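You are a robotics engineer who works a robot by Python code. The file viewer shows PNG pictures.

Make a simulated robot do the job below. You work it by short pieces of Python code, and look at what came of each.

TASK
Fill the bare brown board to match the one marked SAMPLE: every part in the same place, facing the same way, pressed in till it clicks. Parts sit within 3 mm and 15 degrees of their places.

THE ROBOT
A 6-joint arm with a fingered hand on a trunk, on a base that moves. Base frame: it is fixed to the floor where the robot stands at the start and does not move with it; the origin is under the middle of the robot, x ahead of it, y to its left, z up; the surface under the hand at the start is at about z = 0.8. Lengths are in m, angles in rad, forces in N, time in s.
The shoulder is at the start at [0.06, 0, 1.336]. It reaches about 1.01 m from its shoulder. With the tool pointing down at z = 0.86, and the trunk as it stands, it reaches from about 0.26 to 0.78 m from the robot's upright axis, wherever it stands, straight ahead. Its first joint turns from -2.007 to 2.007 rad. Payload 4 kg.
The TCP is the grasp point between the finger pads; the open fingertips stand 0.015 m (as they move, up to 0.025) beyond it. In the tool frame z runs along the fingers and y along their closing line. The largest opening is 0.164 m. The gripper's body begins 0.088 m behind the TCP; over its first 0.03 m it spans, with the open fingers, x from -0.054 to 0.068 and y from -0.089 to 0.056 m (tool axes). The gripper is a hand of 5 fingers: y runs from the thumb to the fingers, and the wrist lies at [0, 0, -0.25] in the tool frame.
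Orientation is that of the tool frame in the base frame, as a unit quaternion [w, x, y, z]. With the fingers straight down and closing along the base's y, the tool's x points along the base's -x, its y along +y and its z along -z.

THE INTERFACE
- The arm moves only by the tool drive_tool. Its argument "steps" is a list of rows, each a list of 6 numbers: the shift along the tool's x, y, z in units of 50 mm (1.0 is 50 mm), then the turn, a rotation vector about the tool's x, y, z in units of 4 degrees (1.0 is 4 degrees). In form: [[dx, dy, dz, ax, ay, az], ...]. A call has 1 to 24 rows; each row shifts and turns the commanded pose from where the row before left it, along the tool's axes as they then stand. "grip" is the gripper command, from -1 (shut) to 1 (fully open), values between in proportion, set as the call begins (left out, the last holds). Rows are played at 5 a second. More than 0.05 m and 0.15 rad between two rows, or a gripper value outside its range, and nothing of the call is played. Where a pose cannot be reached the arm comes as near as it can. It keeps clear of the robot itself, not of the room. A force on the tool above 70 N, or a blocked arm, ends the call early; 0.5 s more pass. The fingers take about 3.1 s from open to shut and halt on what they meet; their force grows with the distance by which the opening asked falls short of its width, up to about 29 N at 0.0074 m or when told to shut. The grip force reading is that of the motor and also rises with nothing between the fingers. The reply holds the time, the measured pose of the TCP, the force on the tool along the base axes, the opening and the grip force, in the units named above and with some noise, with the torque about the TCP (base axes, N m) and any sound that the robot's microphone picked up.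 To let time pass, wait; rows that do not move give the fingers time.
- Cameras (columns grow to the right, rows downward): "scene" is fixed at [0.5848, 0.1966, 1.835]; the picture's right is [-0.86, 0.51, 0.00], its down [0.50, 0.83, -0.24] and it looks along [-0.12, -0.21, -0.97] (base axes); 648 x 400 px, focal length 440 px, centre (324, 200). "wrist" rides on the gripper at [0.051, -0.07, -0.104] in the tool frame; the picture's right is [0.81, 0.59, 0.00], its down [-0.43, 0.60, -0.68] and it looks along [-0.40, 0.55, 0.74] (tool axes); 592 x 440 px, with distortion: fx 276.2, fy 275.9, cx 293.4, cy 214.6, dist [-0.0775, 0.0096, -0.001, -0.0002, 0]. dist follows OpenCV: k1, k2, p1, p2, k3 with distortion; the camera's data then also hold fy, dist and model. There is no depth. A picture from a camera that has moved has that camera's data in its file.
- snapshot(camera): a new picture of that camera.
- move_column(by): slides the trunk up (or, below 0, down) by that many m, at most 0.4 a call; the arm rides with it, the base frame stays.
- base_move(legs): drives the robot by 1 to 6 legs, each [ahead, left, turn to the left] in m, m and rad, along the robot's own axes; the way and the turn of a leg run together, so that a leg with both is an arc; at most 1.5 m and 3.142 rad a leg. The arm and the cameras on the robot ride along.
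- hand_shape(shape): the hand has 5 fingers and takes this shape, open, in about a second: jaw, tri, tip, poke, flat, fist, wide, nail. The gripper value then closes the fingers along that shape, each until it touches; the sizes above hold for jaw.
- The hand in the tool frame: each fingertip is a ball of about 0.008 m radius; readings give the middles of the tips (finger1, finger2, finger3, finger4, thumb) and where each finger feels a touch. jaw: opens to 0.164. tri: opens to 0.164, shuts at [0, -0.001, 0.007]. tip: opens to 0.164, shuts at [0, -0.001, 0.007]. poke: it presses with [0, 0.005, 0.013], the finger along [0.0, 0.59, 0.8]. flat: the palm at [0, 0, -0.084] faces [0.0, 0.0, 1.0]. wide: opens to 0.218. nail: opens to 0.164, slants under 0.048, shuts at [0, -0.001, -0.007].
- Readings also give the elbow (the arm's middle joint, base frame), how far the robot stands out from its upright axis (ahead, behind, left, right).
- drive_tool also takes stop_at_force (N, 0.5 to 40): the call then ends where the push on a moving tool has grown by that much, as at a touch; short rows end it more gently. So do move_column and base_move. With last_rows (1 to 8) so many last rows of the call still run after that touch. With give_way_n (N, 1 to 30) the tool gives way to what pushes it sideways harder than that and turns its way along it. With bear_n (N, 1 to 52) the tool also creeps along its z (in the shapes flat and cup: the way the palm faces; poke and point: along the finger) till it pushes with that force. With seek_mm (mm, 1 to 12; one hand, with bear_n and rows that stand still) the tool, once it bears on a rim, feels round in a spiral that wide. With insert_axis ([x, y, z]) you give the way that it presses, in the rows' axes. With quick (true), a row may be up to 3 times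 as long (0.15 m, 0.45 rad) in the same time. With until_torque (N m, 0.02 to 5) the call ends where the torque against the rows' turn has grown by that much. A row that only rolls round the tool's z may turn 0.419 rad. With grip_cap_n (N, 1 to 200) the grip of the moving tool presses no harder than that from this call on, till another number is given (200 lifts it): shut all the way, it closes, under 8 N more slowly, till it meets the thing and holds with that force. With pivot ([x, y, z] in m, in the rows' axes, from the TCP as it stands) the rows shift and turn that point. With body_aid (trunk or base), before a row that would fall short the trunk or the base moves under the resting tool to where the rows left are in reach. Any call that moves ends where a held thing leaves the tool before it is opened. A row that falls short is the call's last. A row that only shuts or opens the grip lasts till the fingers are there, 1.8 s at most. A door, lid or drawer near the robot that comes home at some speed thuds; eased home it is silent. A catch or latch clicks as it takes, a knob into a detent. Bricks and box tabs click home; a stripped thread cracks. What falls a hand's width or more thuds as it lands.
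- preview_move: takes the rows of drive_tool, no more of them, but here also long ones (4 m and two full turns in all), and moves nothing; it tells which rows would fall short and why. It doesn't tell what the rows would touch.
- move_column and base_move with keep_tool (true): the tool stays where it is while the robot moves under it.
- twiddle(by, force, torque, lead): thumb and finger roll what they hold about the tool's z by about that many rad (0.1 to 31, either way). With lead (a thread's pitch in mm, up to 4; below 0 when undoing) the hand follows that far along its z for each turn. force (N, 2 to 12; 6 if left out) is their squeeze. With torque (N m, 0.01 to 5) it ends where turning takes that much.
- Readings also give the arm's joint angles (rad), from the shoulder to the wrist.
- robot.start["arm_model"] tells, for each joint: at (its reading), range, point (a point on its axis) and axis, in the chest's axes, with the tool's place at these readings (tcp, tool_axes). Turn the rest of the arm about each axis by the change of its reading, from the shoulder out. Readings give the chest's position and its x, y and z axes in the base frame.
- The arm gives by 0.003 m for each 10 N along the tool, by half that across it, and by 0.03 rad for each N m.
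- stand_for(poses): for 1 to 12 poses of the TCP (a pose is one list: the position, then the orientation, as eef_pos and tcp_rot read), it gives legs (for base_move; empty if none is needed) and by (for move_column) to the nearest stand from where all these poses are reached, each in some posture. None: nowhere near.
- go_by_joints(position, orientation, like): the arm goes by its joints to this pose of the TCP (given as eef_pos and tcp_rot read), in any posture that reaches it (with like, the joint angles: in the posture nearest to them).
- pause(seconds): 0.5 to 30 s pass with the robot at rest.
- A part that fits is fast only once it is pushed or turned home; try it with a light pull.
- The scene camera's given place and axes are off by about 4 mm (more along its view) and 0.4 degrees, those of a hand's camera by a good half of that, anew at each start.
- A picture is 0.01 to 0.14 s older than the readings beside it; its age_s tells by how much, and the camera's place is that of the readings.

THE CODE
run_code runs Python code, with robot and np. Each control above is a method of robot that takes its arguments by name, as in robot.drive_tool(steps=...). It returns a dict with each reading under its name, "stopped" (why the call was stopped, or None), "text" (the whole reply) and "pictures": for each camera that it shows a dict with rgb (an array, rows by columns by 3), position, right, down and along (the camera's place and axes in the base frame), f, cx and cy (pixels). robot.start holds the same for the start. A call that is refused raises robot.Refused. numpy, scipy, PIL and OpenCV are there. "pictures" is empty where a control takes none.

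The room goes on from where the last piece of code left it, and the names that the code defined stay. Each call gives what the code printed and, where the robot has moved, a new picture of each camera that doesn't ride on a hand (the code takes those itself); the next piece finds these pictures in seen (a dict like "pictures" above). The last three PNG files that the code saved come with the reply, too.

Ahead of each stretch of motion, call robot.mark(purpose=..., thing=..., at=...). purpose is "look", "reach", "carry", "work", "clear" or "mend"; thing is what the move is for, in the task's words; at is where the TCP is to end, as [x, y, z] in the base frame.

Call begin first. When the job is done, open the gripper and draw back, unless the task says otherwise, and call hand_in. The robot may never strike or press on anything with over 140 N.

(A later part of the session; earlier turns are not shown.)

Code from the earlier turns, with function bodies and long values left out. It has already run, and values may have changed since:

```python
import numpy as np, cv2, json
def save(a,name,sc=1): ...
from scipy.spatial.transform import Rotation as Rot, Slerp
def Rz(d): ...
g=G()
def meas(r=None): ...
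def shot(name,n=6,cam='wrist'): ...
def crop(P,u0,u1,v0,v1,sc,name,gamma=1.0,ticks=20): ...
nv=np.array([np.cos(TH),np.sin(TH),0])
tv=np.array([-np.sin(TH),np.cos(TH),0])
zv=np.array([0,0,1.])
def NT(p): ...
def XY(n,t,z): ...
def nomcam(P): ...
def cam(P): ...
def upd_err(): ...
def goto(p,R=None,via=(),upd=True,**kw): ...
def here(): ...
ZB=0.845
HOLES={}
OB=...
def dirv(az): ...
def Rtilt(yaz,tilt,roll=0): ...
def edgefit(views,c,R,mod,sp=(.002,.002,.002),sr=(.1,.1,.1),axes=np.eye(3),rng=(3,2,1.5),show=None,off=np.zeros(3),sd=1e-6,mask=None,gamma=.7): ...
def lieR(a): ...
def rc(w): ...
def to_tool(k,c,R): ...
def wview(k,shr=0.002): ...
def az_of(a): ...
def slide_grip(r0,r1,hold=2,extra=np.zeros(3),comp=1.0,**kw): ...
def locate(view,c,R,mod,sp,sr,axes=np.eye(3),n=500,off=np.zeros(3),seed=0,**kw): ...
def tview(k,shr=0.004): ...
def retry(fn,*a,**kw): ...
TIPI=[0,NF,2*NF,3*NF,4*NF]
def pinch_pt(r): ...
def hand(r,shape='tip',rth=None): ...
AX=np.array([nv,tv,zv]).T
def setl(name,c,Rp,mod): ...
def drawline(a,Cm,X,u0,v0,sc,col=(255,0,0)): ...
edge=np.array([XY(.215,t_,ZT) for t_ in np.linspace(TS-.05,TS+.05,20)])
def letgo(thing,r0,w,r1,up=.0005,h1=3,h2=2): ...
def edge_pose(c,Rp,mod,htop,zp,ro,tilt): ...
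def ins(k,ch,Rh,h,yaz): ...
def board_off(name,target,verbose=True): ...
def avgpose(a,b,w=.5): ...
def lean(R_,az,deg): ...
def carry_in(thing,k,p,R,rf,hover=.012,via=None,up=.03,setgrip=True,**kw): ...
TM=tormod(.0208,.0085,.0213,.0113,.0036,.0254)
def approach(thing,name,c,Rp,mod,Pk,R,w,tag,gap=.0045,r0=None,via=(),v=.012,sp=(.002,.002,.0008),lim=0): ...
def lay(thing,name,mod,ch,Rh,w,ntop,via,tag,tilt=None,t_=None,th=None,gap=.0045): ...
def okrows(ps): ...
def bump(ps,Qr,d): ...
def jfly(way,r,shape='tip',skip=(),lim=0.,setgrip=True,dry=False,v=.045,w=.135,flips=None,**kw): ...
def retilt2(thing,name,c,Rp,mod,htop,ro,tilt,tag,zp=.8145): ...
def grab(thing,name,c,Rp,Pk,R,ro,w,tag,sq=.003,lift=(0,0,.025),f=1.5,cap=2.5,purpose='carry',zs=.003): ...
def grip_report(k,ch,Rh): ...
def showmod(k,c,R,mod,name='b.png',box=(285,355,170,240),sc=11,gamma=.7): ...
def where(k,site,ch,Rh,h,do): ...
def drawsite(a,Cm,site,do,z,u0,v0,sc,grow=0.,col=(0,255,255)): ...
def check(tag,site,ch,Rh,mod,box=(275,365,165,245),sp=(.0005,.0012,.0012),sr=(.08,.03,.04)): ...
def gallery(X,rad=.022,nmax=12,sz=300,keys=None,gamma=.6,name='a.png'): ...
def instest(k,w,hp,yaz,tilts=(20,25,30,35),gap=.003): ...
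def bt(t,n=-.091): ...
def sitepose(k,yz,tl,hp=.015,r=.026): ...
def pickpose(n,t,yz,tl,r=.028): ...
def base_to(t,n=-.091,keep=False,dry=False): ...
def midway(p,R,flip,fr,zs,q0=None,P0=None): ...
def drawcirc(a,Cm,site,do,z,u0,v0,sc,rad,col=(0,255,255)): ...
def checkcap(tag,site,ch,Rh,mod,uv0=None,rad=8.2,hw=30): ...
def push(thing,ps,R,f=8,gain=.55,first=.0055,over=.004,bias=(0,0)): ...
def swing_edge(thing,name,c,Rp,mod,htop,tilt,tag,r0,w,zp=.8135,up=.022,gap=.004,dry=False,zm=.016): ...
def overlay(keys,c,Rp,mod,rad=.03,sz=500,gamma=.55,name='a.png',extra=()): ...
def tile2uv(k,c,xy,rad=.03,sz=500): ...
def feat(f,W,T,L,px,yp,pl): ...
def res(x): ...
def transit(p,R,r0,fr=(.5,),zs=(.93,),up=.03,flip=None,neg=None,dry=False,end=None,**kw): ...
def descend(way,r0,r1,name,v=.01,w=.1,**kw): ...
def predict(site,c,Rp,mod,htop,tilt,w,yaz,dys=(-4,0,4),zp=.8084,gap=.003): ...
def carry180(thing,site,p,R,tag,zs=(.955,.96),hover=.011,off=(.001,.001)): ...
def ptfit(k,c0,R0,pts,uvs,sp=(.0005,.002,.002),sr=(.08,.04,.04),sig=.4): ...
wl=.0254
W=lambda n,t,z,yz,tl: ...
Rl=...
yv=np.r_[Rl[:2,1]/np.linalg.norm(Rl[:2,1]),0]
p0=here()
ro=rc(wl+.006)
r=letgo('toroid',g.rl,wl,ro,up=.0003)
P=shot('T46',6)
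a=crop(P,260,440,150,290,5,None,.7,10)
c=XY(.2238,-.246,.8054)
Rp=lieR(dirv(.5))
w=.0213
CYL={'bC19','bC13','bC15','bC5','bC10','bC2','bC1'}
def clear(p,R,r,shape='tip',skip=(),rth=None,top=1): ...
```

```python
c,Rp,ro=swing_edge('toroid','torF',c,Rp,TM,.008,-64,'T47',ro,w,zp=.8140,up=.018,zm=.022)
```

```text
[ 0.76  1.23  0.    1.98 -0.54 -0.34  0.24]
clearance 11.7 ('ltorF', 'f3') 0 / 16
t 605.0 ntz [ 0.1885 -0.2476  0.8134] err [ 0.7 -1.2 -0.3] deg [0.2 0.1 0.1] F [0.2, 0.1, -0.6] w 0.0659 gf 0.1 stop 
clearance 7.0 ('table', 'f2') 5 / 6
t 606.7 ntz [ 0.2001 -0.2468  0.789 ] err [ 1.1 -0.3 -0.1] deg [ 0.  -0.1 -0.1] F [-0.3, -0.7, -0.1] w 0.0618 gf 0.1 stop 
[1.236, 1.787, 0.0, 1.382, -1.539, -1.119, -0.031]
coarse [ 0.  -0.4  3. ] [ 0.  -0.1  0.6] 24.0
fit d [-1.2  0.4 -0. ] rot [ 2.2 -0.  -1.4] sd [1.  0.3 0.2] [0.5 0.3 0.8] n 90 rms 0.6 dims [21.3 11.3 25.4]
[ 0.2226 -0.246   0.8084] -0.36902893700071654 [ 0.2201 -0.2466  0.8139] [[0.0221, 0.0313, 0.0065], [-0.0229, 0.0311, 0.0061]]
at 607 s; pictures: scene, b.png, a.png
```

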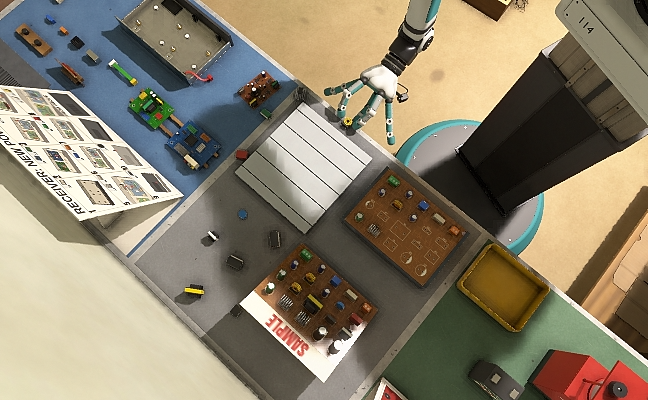

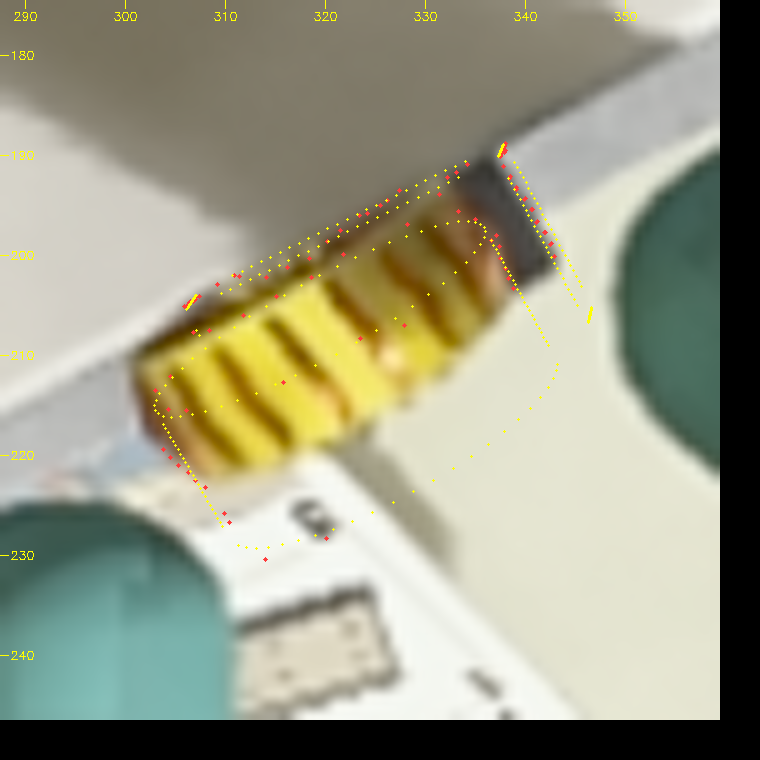

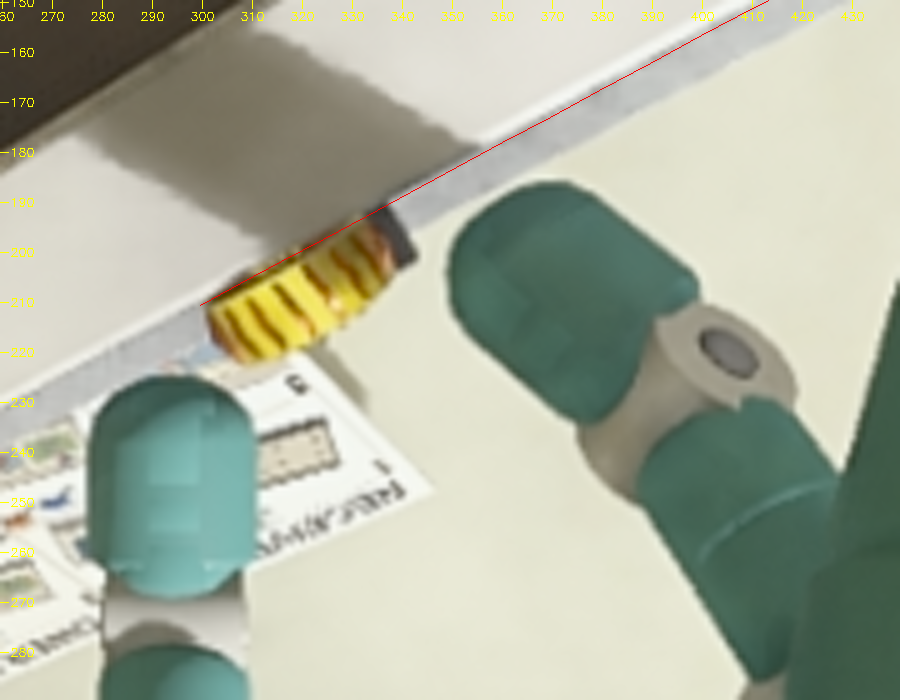

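```python
c,Rp=edgefit([wview('T47')],XY(.2235,-.246,.8045),lieR(dirv(.3)),TM,sp=(.0007,.001,.0007),sr=(.005,.005,.015),axes=AX,rng=(1.75,1.5),show='b.png'); print(NT(c),az_of(-Rp[:,2]))
c=XY(.2235,NT(c)[1],.805); Rp=lieR(dirv(.3))
Pk,R,p=edge_pose(c,Rp,TM,.0082,.8080,ro,-64)
ch,Rh=grab('toroid','torF',c,Rp,Pk,R,ro,w,'T48',lift=None,zs=.004)
grip_report('T48a',ch,Rh)
```

```text
fit d [-0.1 -0.4  0.1] rot [ 0.  -0.6  0.1] sd [0.6 0.2 0.1] [0.3 0.4 0.6] n 81 rms 0.67 dims [21.3 11.3 25.4]
[ 0.2234 -0.2464  0.8046] 0.36776659539580747
t 607.4 ntz [ 0.1978 -0.2447  0.7894] err [-1.8  1.4  2.3] deg [ 0. -0. -0.] F [-0.6, -0.5, -0.1] w 0.0618 gf 0.0 stop 
t 608.5 ntz [ 0.2023 -0.2476  0.7905] err [ 1.5 -0.6 -0.6] deg [ 0. -0. -0.] F [-0.2, 0.5, 0.1] w 0.051 gf 0.0 stop 
t 609.9 ntz [ 0.202  -0.2466  0.786 ] err [-0.6  0.8 -4.5] deg [ 0. -0. -0.] F [-0.3, -0.9, 0.7] w 0.0494 gf 0.0 stop stopped in row 5: the force on the tool changed by as much a
    touch: [-, [0.0198, 0.0207, 0.0112], [-0.0206, 0.0204, 0.0093], -, -]
pinch pt [ 0.2199 -0.2466  0.8069] want [ 0.219  -0.2464  0.808 ]
t 611.0 ntz [ 0.2022 -0.2462  0.7903] err [-1.3  0.   0.9] deg [ 0. -0. -0.] F [-0.4, 0.3, 0.1] w 0.0447 gf 1.8 stop 
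    mean force: [0.06, -0.03, 0.12]
    touch: [-, [0.0113, 0.0245, 0.0087], [-0.0111, 0.0253, 0.0079], -, -]
[[0.0181, 0.024, 0.0058], [-0.0179, 0.025, 0.0053]] [-0.0001, -0.0287, 0.0058]
balls in part frame (mm) [[-18.5, 4.3, 5.6], [17.5, 5.5, 5.5]]
at 611 s; pictures: scene, b.png, a.png
```

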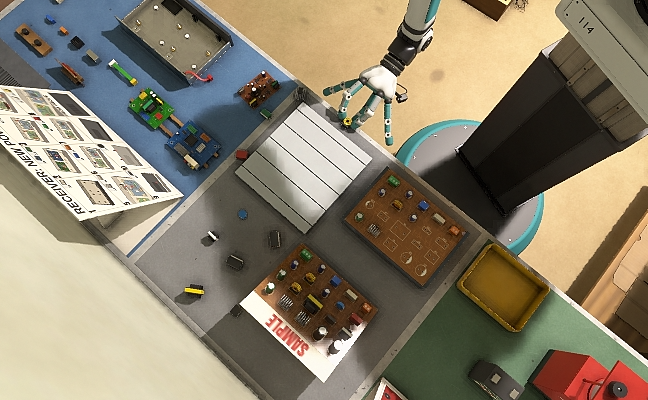

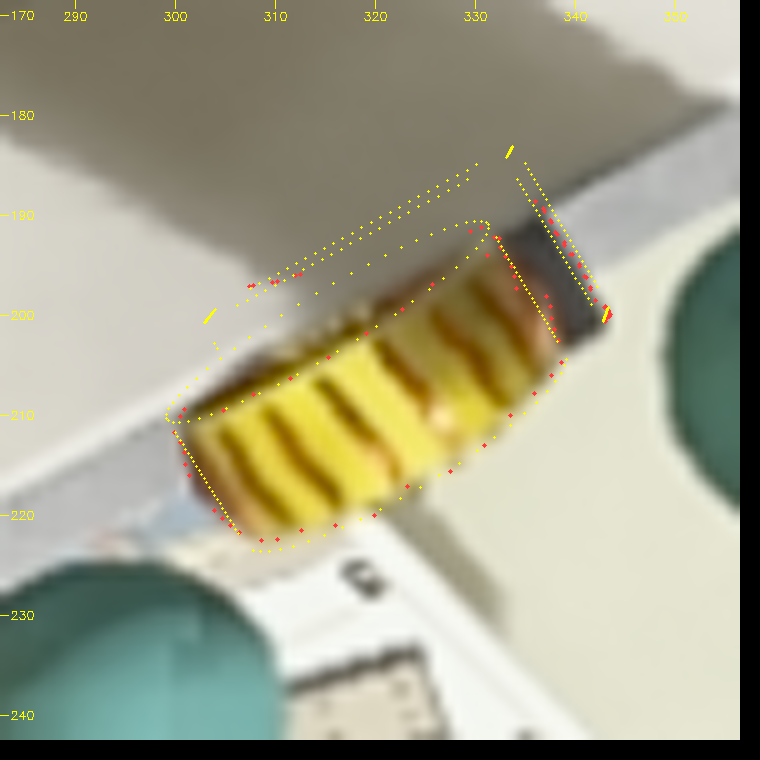

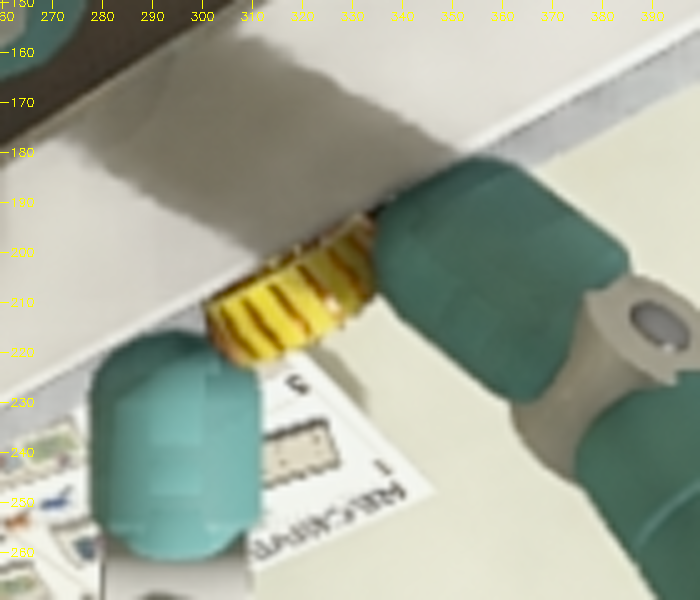

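```python
robot.mark(purpose='carry',thing='toroid',at=list(XY(.35,-.024,.88)))
r=retry(goto,here()+XY(.003,0,.014),v=.007)
P2=shot('T49',6); save(crop(P2,260,400,150,270,6,None,.7,10),'a.png'); print(r['fingertips'])
ch0=ch.copy(); ch0[0]=0
ch,Rh=locate(tview('T49'),ch0,Rh,TM,(.0005,.0012,.0012),(.08,.03,.03),show='b.png'); grip_report('T49',ch,Rh)
g.rf=g.rl; p,R=ins('L9',ch,Rh,.0254,0); print(clear(p,R,g.rf,top=3))
```

```text
t 612.4 ntz [ 0.2051 -0.2484  0.8028] err [-0.8 -2.1 -0.6] deg [ 0. -0. -0.] F [0.4, 0.8, -0.5] w 0.0406 gf 0.1 stop 
    touch: [-, [0.0107, 0.0235, 0.009], [-0.0112, 0.0239, 0.0089], -, -]
[[0.1138, -0.0369, -0.0107], [0.0173, 0.0237, 0.0069], [-0.0171, 0.0246, 0.0069], [-0.1068, -0.0353, -0.006], [0.0001, -0.0273, 0.0072]]
coarse [ 0.5 -0.3  1. ] [ 0.1 -0.6  0.3] 30.5
fit d [0.2 0.4 0.8] rot [ 1.7  0.3 -1.3] sd [0.3 0.5 0.7] [0.4 0.7 0.5] n 93 rms 0.53 dims [21.3 11.3 25.4]
balls in part frame (mm) [[-16.5, 4.4, 6.6], [17.9, 4.6, 6.2]]
ins yaz -1.0 tilt 24.1 roll 0.1 pinch h 19.4
[(1.0, 'bQ4', 'f2'), (5.2, 'bC5', 'f3'), (5.2, 'bL14', 'th')]
at 613 s; pictures: scene, a.png, b.png
```

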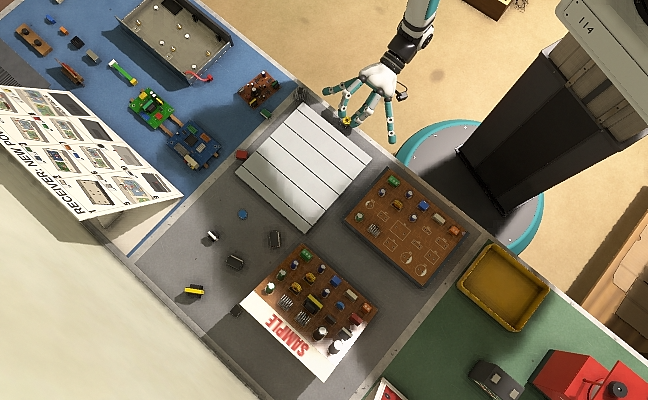

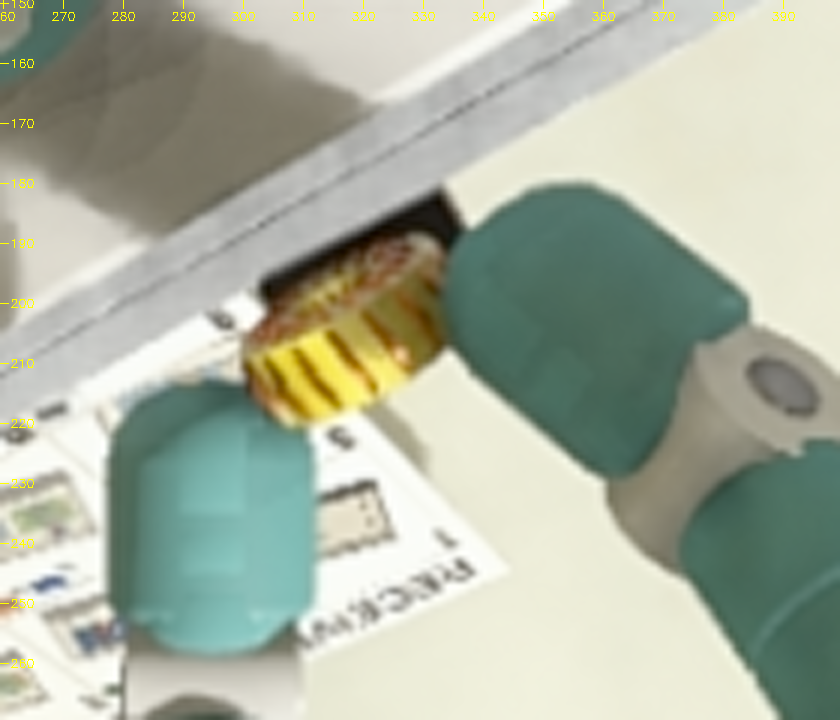

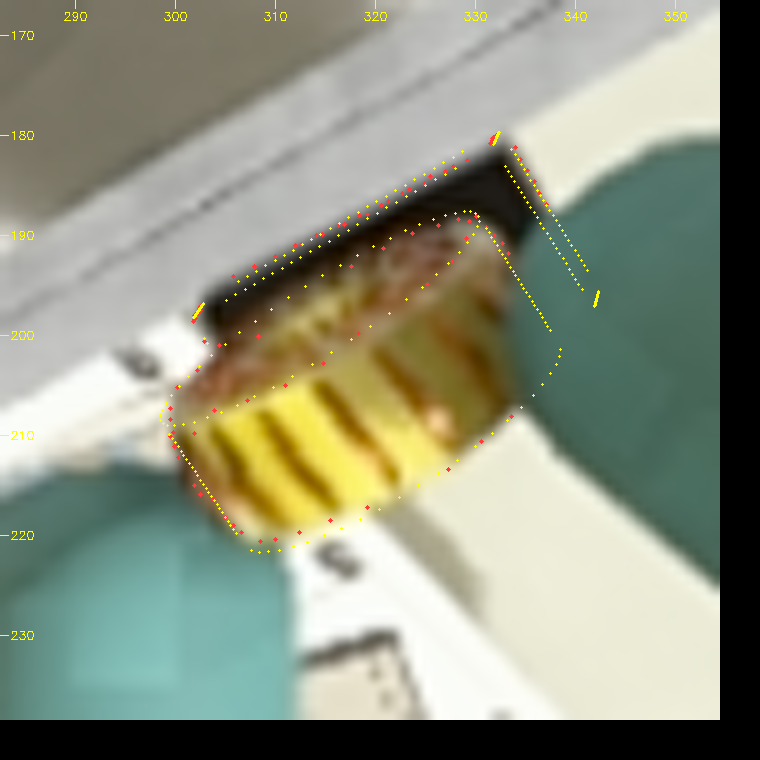

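```python
r=carry_in('toroid','L9',p+XY(.001,.001,0),R,g.rl,hover=.010,setgrip=False,up=.04,via=[(here()+XY(.004,.005,.03),g.R),(XY(.27,-.14,.925),Rtilt(0,-12))])
P=shot('T50',6); save(crop(P,240,400,140,270,6,None,.7,10),'a.png'); print(r['fingertips'],r['joint angles'])
do=board_off('T50','L9')
ch2,Rh2=locate(tview('T50'),ch,Rh,TM,(.0005,.001,.001),(.06,.03,.03),show='b.png'); grip_report('T50',ch2,Rh2); where('T50','L9',ch2,Rh2,.0254,do); where('T50','L9',ch,Rh,.0254,do)
```

```text
clearance 3.5 ('table', 'th') 0 / 14
t 616.6 ntz [ 0.3481 -0.0235  0.8917] err [0.3 0.4 1.4] deg [0.1 0.1 0.2] F [-0.3, 0.3, -0.4] w 0.0411 gf 0.0 stop 
    touch: [-, [0.0103, 0.0243, 0.0084], [-0.0114, 0.0231, 0.0074], -, -]
[[0.1138, -0.0369, -0.0107], [0.017, 0.0235, 0.0052], [-0.0169, 0.0237, 0.0068], [-0.1063, -0.0337, -0.0044], [0.0001, -0.0273, 0.0072]] [-0.023, 1.241, 0.0, 1.6, -0.164, 0.714, -0.127]
board offset mm [1.24 1.65] [('C10', 1, [1.3, 1.6]), ('T8', -1, [1.3, 1.6]), ('Q3', -1, [1.0, 2.0]), ('T8', 1, [1.3, 1.7]), ('Q3', 1, [1.0, 1.3]), ('D7', -1, [1.0, 1.3]), ('V12', -1, [1.5, 1.9]), ('V12', 1, [1.5, 2.0])]
coarse [-0.1  0.4  0.3] [-2.8  1.9  2.2] 27.4
fit d [-0.  -0.1 -0. ] rot [-0.3  1.2  0.6] sd [0.2 0.4 0.6] [0.3 0.8 0.6] n 98 rms 0.56 dims [21.3 11.3 25.4]
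balls in part frame (mm) [[-16.8, 4.0, 7.9], [17.1, 5.2, 7.3]]
base [ 1.   0.  11.1] pins [1.2 0.1 7.1] lean n,t [-3.1 -1.7] yaw -3.5
base [ 0.1 -0.2 11.4] pins [ 0.1 -0.2  7.4] lean n,t [ 0.  -0.1] yaw 0.2
at 617 s; pictures: scene, a.png, b.png
```

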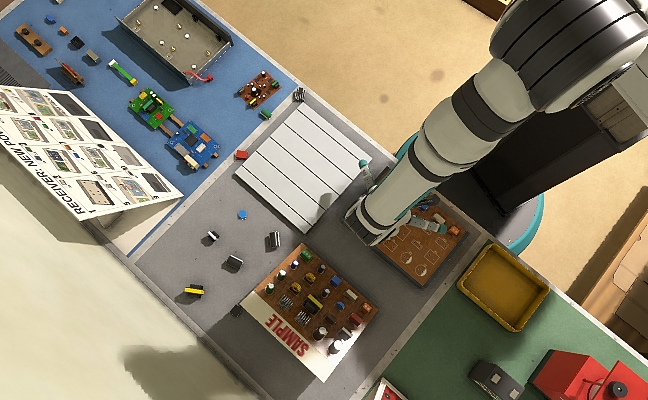

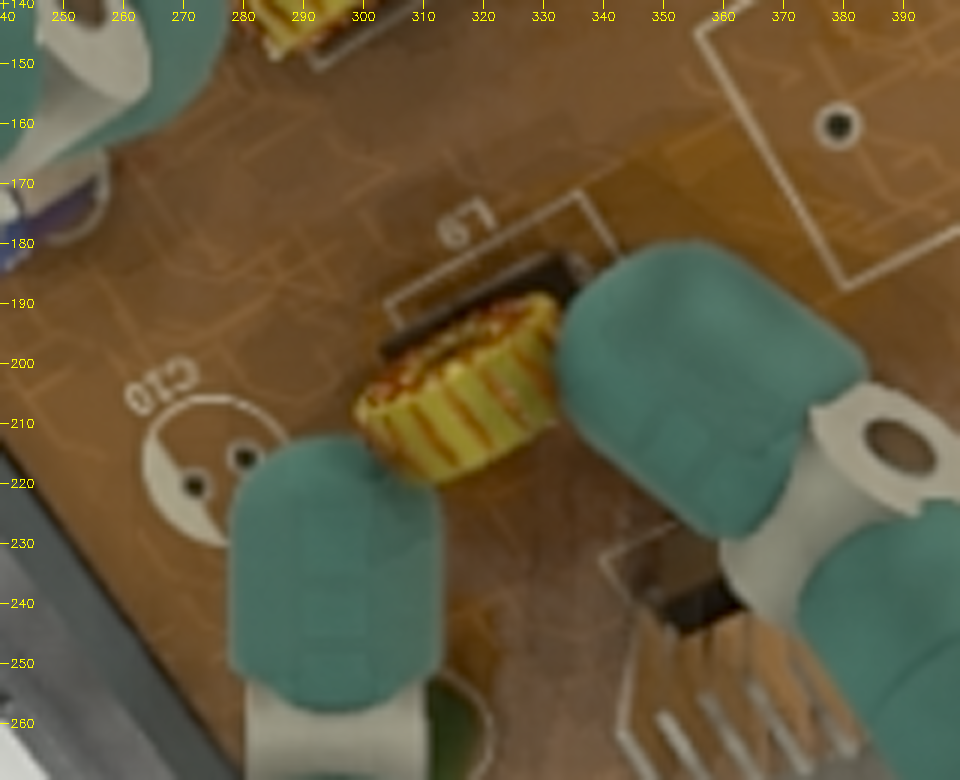

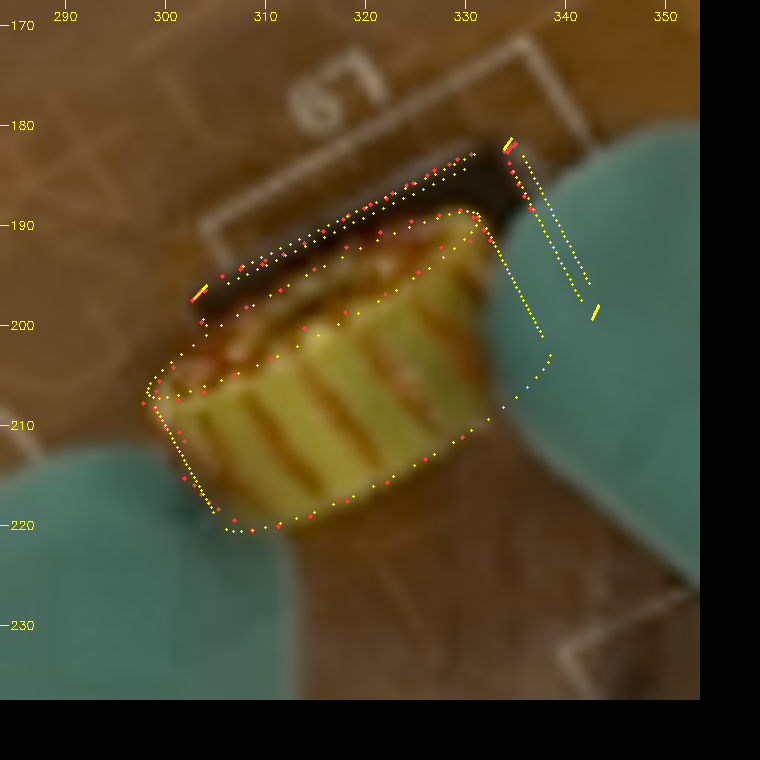

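```python
ch,Rh=avgpose((ch,Rh),(ch2,Rh2),.55)
p,R=ins('L9',ch,Rh,.0254,0); ps=p+do; print(clear(ps,R,g.rf,top=3))
r=push('toroid',ps,R,4,over=.002,bias=(-.0003,0))
ch3,Rh3,do=check('T51','L9',ch,Rh,TM)
```

```text
ins yaz 0.7 tilt 25.8 roll -0.8 pinch h 19.5
[(3.5, 'bQ4', 'f2'), (6.1, 'bC5', 'f3'), (6.7, 'bL14', 'th')]
t 619.1 ntz [ 0.3483 -0.0225  0.8851] err [-0.1  1.  -6.6] deg [-1.4  1.3  2.1] F [-0.1, -0.4, 0.7] w 0.0418 gf 0.1 stop stopped in row 9: the force on the tool changed by as much a
    touch: [-, [0.0104, 0.0241, 0.0087], [-0.011, 0.0241, 0.0074], -, -]
vs seat (n,t,z mm) [-0.2  0.7  4.2] no snap
coarse [-0.4 -0.1 -0.2] [ 2.1 -0.3 -0.9] 26.9
fit d [-0.5  0.4  0.5] rot [-0.1 -2.4  1.2] sd [0.3 0.5 0.7] [0.5 0.8 0.5] n 101 rms 0.57 dims [21.3 11.3 25.4]
balls in part frame (mm) [[-15.2, 3.9, 9.0], [18.7, 3.1, 8.0]]
base [-0.7 -0.5  3.8] pins [-0.9 -0.6 -0.2] lean n,t [2.  2.5] yaw 0.9
at 619 s; pictures: scene, b.png, a.png
```

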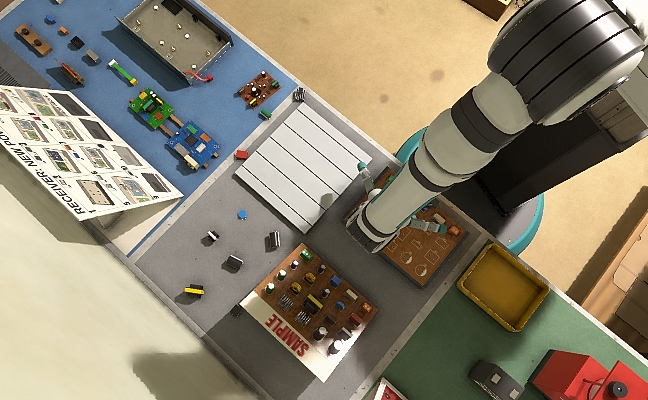

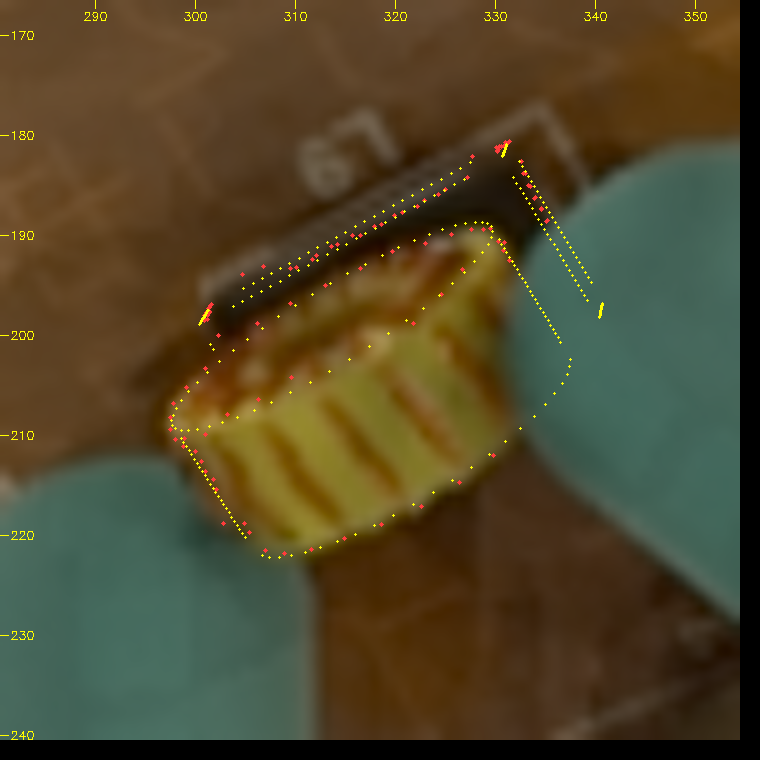

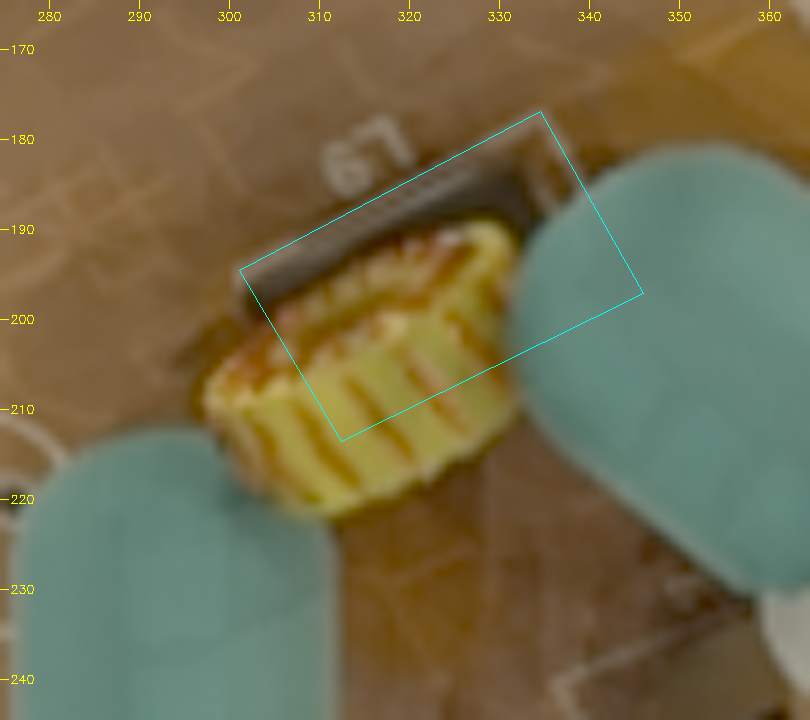

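```python
tgt=here()+XY(-.0004,-.0003,0)
r=goto(tgt-[0,0,.011],R,v=.0015,w=.03,stop_at_force=8,upd=False); g.R=R
print('vs seat',(NT(meas()[0]-ps)*1e3).round(1),'SNAP' if 'snap' in r['text'] else 'no snap')
ch4,Rh4,do=check('T52','L9',ch3,Rh3,TM)
```

```text
t 621.4 ntz [ 0.3483 -0.0232  0.8729] err [ 0.5 -0.2 -1.2] deg [-0.  -0.2  0.1] F [-0.8, 1.0, 3.0] w 0.0402 gf 0.1 stop 
    touch: [-, [0.0116, 0.023, 0.0085], [-0.0332, 0.0471, -0.0181], -, -]
vs seat [-0.2  0.1 -8. ] no snap
coarse [-0.4 -0.3 -1.3] [-4.6 -1.4  0.8] 17.1
fit d [-0.3 -0.5  0.5] rot [ 0.8 -1.5 -0.8] sd [0.4 0.5 0.7] [0.4 0.9 0.6] n 82 rms 0.58 dims [21.3 11.3 25.4]
balls in part frame (mm) [[-17.2, 4.7, 7.7], [15.3, 3.6, 5.9]]
base [-0.3 -2.4 -7.3] pins [ -0.2  -2.7 -11.3] lean n,t [-2.1  5.1] yaw 2.1
at 622 s; pictures: scene, b.png, a.png
```

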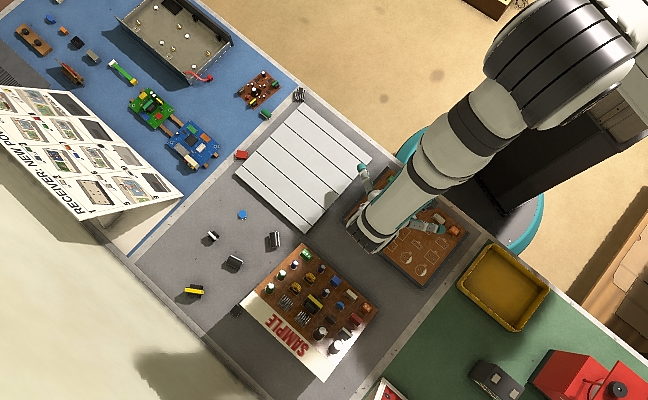

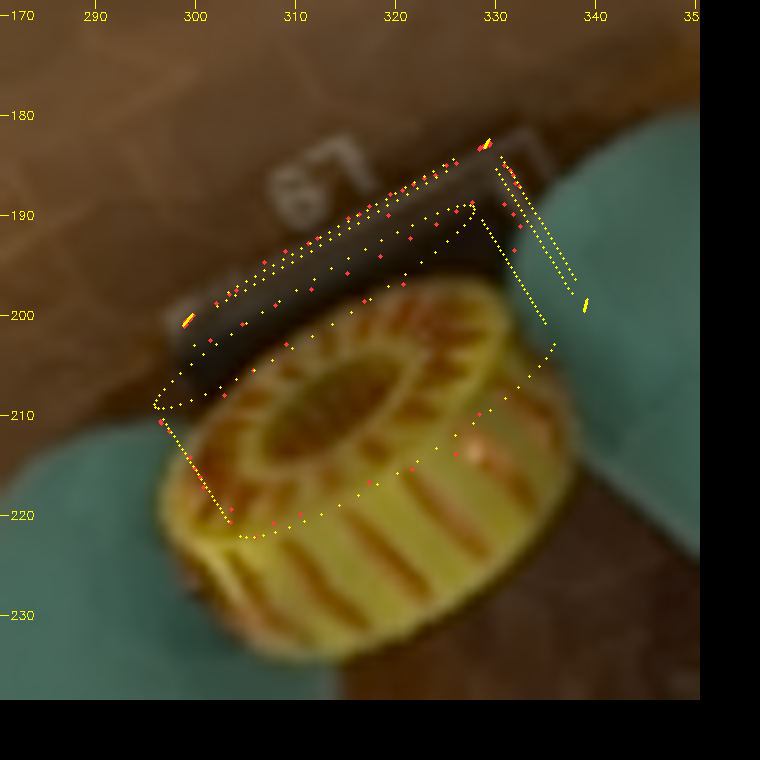

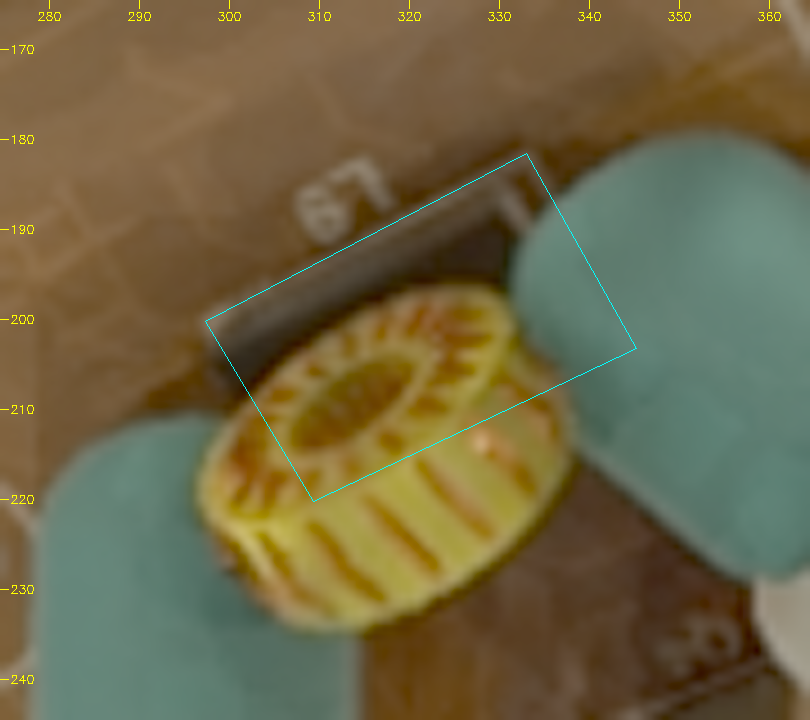

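```python
n_=nomcam(g.pics['T52']); best=None
for ln in(12,20,28):
    Rw=lean(np.array([-tv,np.cross(zv,-tv),zv]).T,0,ln); Rw=Rw if (n_['Rt'].T@Rw[:,0])@Rh[:,0]>0 else Rw@Rz(180)
    cw=XY(HOLES['L9'][0],HOLES['L9'][1],ZB)+do+XY(-.0008,-.0005,0)+Rw[:,2]*(.0127+.004)
    c_,R_=to_tool('T52',cw,Rw); c_,R_=locate(tview('T52'),c_,R_,TM,(.001,.0015,.0015),(.06,.04,.05),show='c%d.png'%ln); grip_report('T52',c_,R_); where('T52','L9',c_,R_,.0254,do)
    if ln==20: ch5,Rh5=c_,R_
```

```text
coarse [ 1.4 -1.   0.9] [-1.1  1.4  2.2] 23.8
fit d [-0.4  0.7  1. ] rot [ 1.4  0.2 -0.9] sd [0.3 0.5 0.6] [0.5 0.7 0.6] n 102 rms 0.56 dims [21.3 11.3 25.4]
balls in part frame (mm) [[-16.2, 1.6, -3.1], [16.3, 2.4, -1.3]]
base [-1.2  0.7  2.4] pins [-2.   0.8 -1.5] lean n,t [12.3 -1.3] yaw -1.9
coarse [ 1.  -0.3  0.2] [ 0.5 -1.  -0.4] 19.5
fit d [-0.3  1.3  1.4] rot [ 3.4  0.8 -0. ] sd [0.4 0.7 0.9] [1.  0.8 0.9] n 75 rms 0.67 dims [21.3 11.3 25.4]
balls in part frame (mm) [[-16.5, -0.9, -2.8], [16.1, -1.4, -1.9]]
base [-0.1  0.1  2.2] pins [-1.7  0.1 -1.5] lean n,t [23.3  0.2] yaw 0.4
coarse [1.2 0.4 0.1] [-6.5  0.   2.1] 20.1
fit d [ 0.3 -0.4 -0.3] rot [0.  0.4 0.1] sd [0.4 0.6 0.8] [0.7 0.8 0.9] n 57 rms 0.59 dims [21.3 11.3 25.4]
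balls in part frame (mm) [[-15.5, -3.2, -4.7], [17.0, -2.3, -3.4]]
base [2.5 1.1 3.1] pins [ 1.   1.2 -0.7] lean n,t [20.9 -0.5] yaw -2.1
at 622 s; pictures: c12.png, c20.png, c28.png
```

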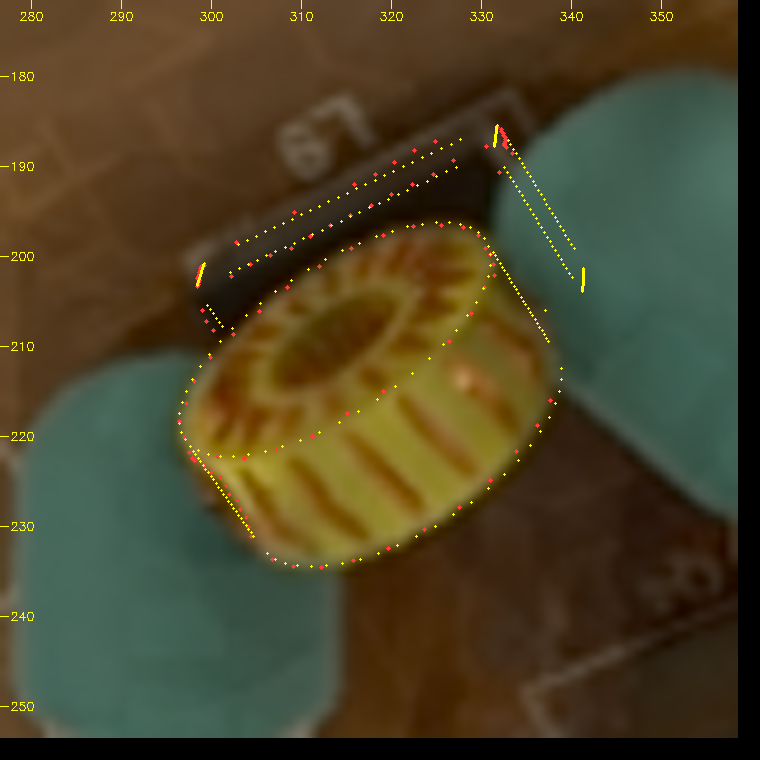

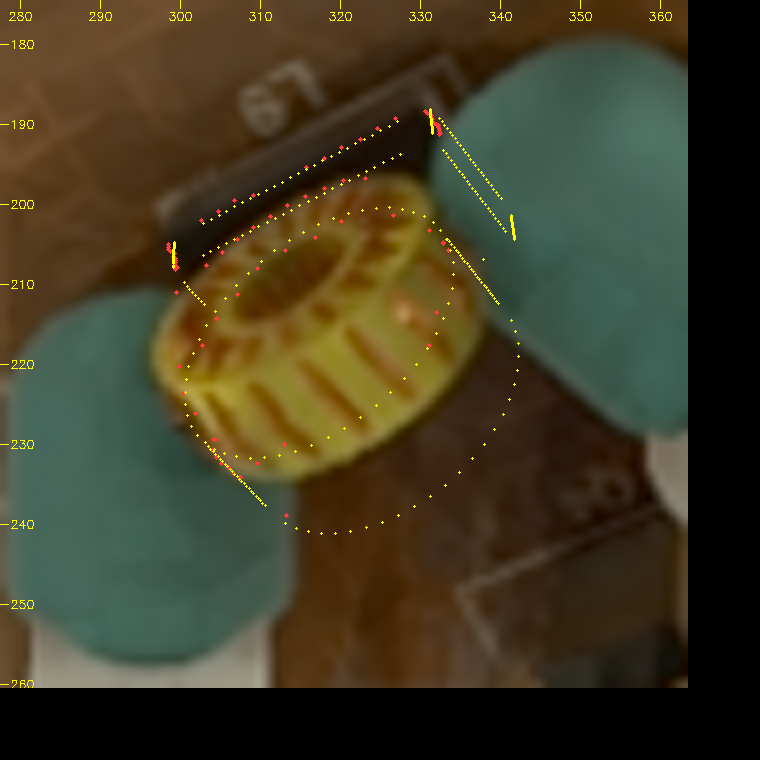

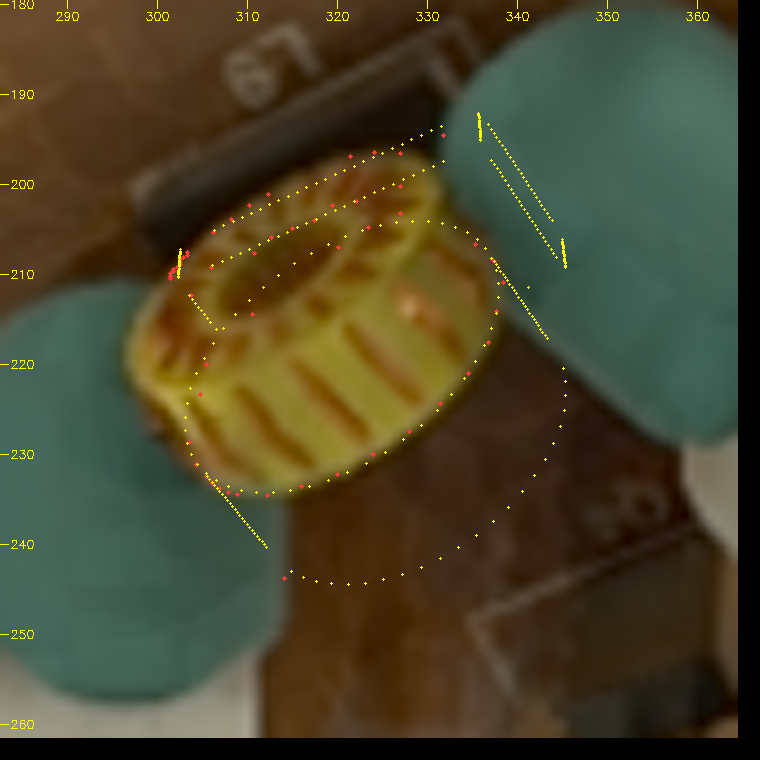

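```python
robot.mark(purpose='mend',thing='toroid',at=list(here()+XY(0,0,.005)))
upd_err(); print(NT(g.e)*1e3)
r=goto(here()+XY(-.0036,0,.0007),R,v=.001,w=.03,hold=1,upd=False); g.R=R
print('vs seat',(NT(meas()[0]-ps)*1e3).round(1))
n_=nomcam(g.pics['T52']); Rw=lean(np.array([-tv,np.cross(zv,-tv),zv]).T,0,12); Rw=Rw if (n_['Rt'].T@Rw[:,0])@Rh[:,0]>0 else Rw@Rz(180)
c_,R_=to_tool('T52',XY(HOLES['L9'][0],HOLES['L9'][1],ZB)+do+XY(-.0008,-.0005,0)+Rw[:,2]*.0167,Rw); ch5,Rh5=locate(tview('T52'),c_,R_,TM,(.001,.0015,.0015),(.06,.04,.05))
f=np.array([0,.0232,.0066]); Q=Rot.from_euler('x',-11,degrees=True).as_matrix()
ch6,Rh6,do=check('T53','L9',f+Q@(ch5-f),Q@Rh5,TM,sp=(.0007,.001,.001))
```

```text
[ 0.407  -0.3324 -1.2   ]
t 623.5 ntz [ 0.3439 -0.0229  0.8729] err [-0.9  0.  -0.7] deg [-0.   0.1 -0.1] F [1.6, -1.0, 0.0] w 0.0419 gf 0.1 stop 
    touch: [-, -, [-0.0105, 0.0239, 0.0094], -, -]
vs seat [-4.7  0.4 -8. ]
coarse [ 1.4 -1.   0.9] [-1.1  1.4  2.2] 23.8
fit d [-0.4  0.7  1. ] rot [ 1.4  0.2 -0.9] sd [0.3 0.5 0.6] [0.5 0.7 0.6] n 102 rms 0.56 dims [21.3 11.3 25.4]
coarse [-0.7  1.9 -2.1] [ 0.7  0.7 -1.8] 23.9
fit d [-0.2  0.8  0.6] rot [ 2.4  2.6 -2.6] sd [0.3 0.5 0.6] [0.4 1.5 0.7] n 82 rms 0.5 dims [21.3 11.3 25.4]
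balls in part frame (mm) [[-16.8, 0.3, -4.5], [18.2, -0.2, -1.2]]
base [-0.8  1.1  1.9] pins [-1.2  1.5 -2. ] lean n,t [ 5.  -6.3] yaw 0.6
at 624 s; pictures: scene, b.png, a.png
```

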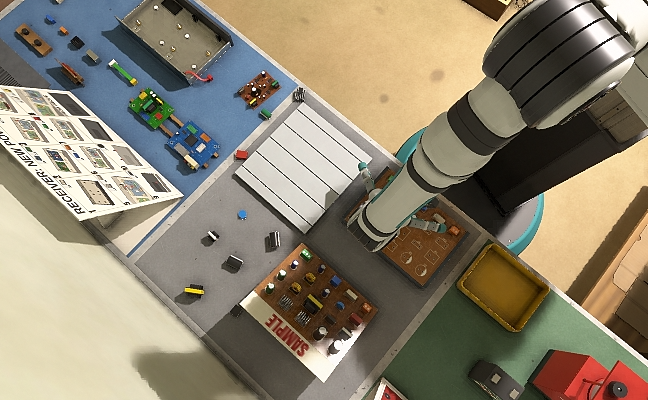

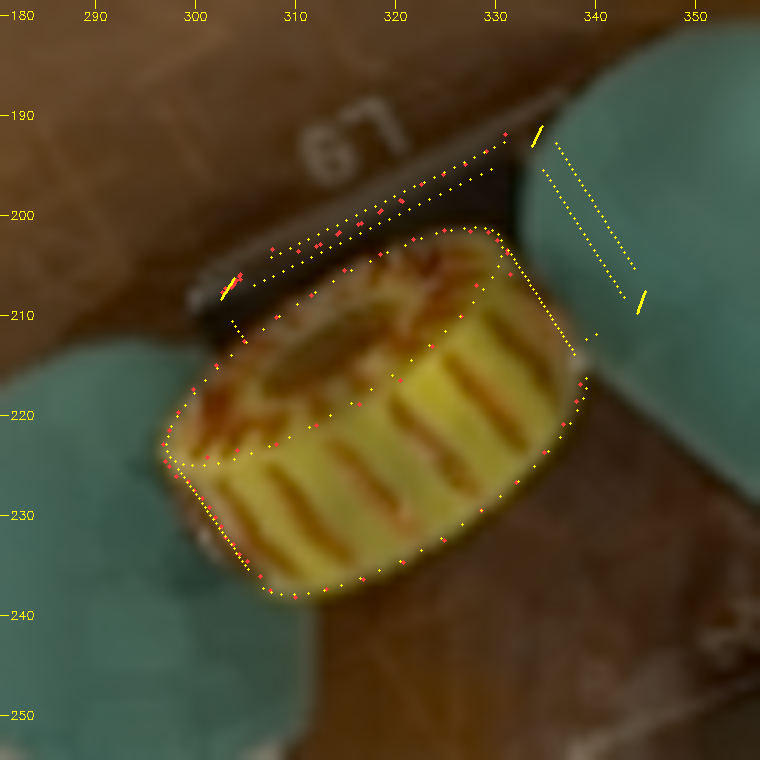

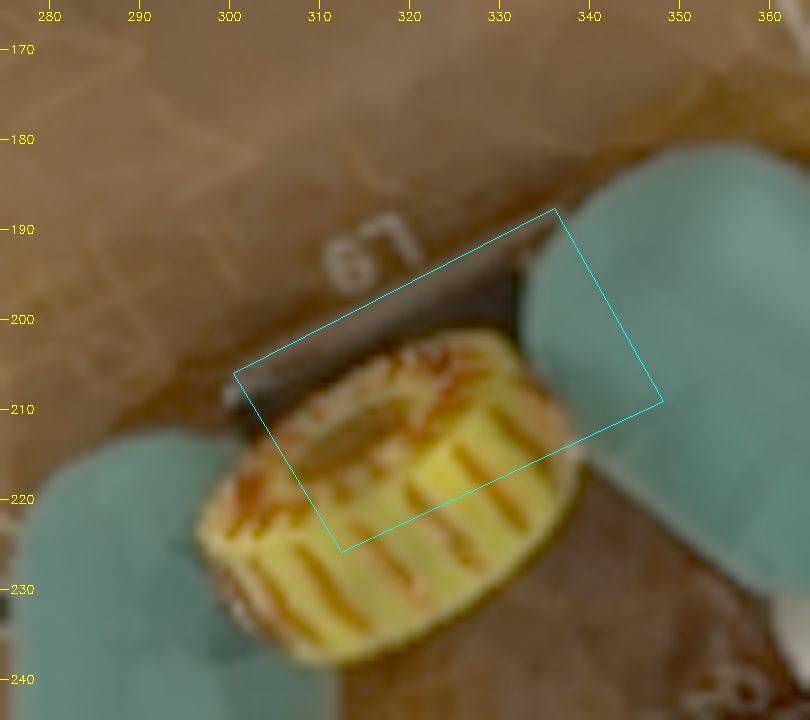

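```python
upd_err(); g.rf=rc(w)-.0052
r=slide_grip(g.rl,g.rf,hold=7,comp=.4,grip_cap_n=12); print(r['fingertips'])
ch7,Rh7,do=check('T54','L9',ch6,Rh6,TM,sp=(.0007,.0015,.0015),sr=(.08,.06,.04))
```

```text
t 625.8 ntz [ 0.3439 -0.0229  0.8736] err [-0.6 -0.2  1. ] deg [ 0.1  0.  -0. ] F [0.3, 0.7, 1.2] w 0.0386 gf 0.0 stop 
    mean force: [-0.29, 0.02, 1.11]
    touch: [-, [0.0114, 0.0218, 0.0081], [-0.0102, 0.0213, 0.0082], -, -]
[[0.1126, -0.0359, -0.0112], [0.0162, 0.0219, 0.0069], [-0.0159, 0.0225, 0.0068], [-0.1125, -0.0367, -0.0105], [0.0002, -0.0269, 0.0051]]
coarse [ 0.  -0.3 -1.1] [-3.2  2.4 -1. ] 27.1
fit d [0.3 0.9 1. ] rot [-0.2  8.8 -5. ] sd [0.5 0.7 0.8] [0.5 2.1 0.9] n 66 rms 0.63 dims [21.3 11.3 25.4]
balls in part frame (mm) [[-14.5, -2.5, -7.6], [15.7, -2.5, 3.2]]
base [0.6 4.2 3. ] pins [ 0.5  5.5 -0.8] lean n,t [  1.9 -18.8] yaw 1.8
at 626 s; pictures: scene, b.png, a.png
```

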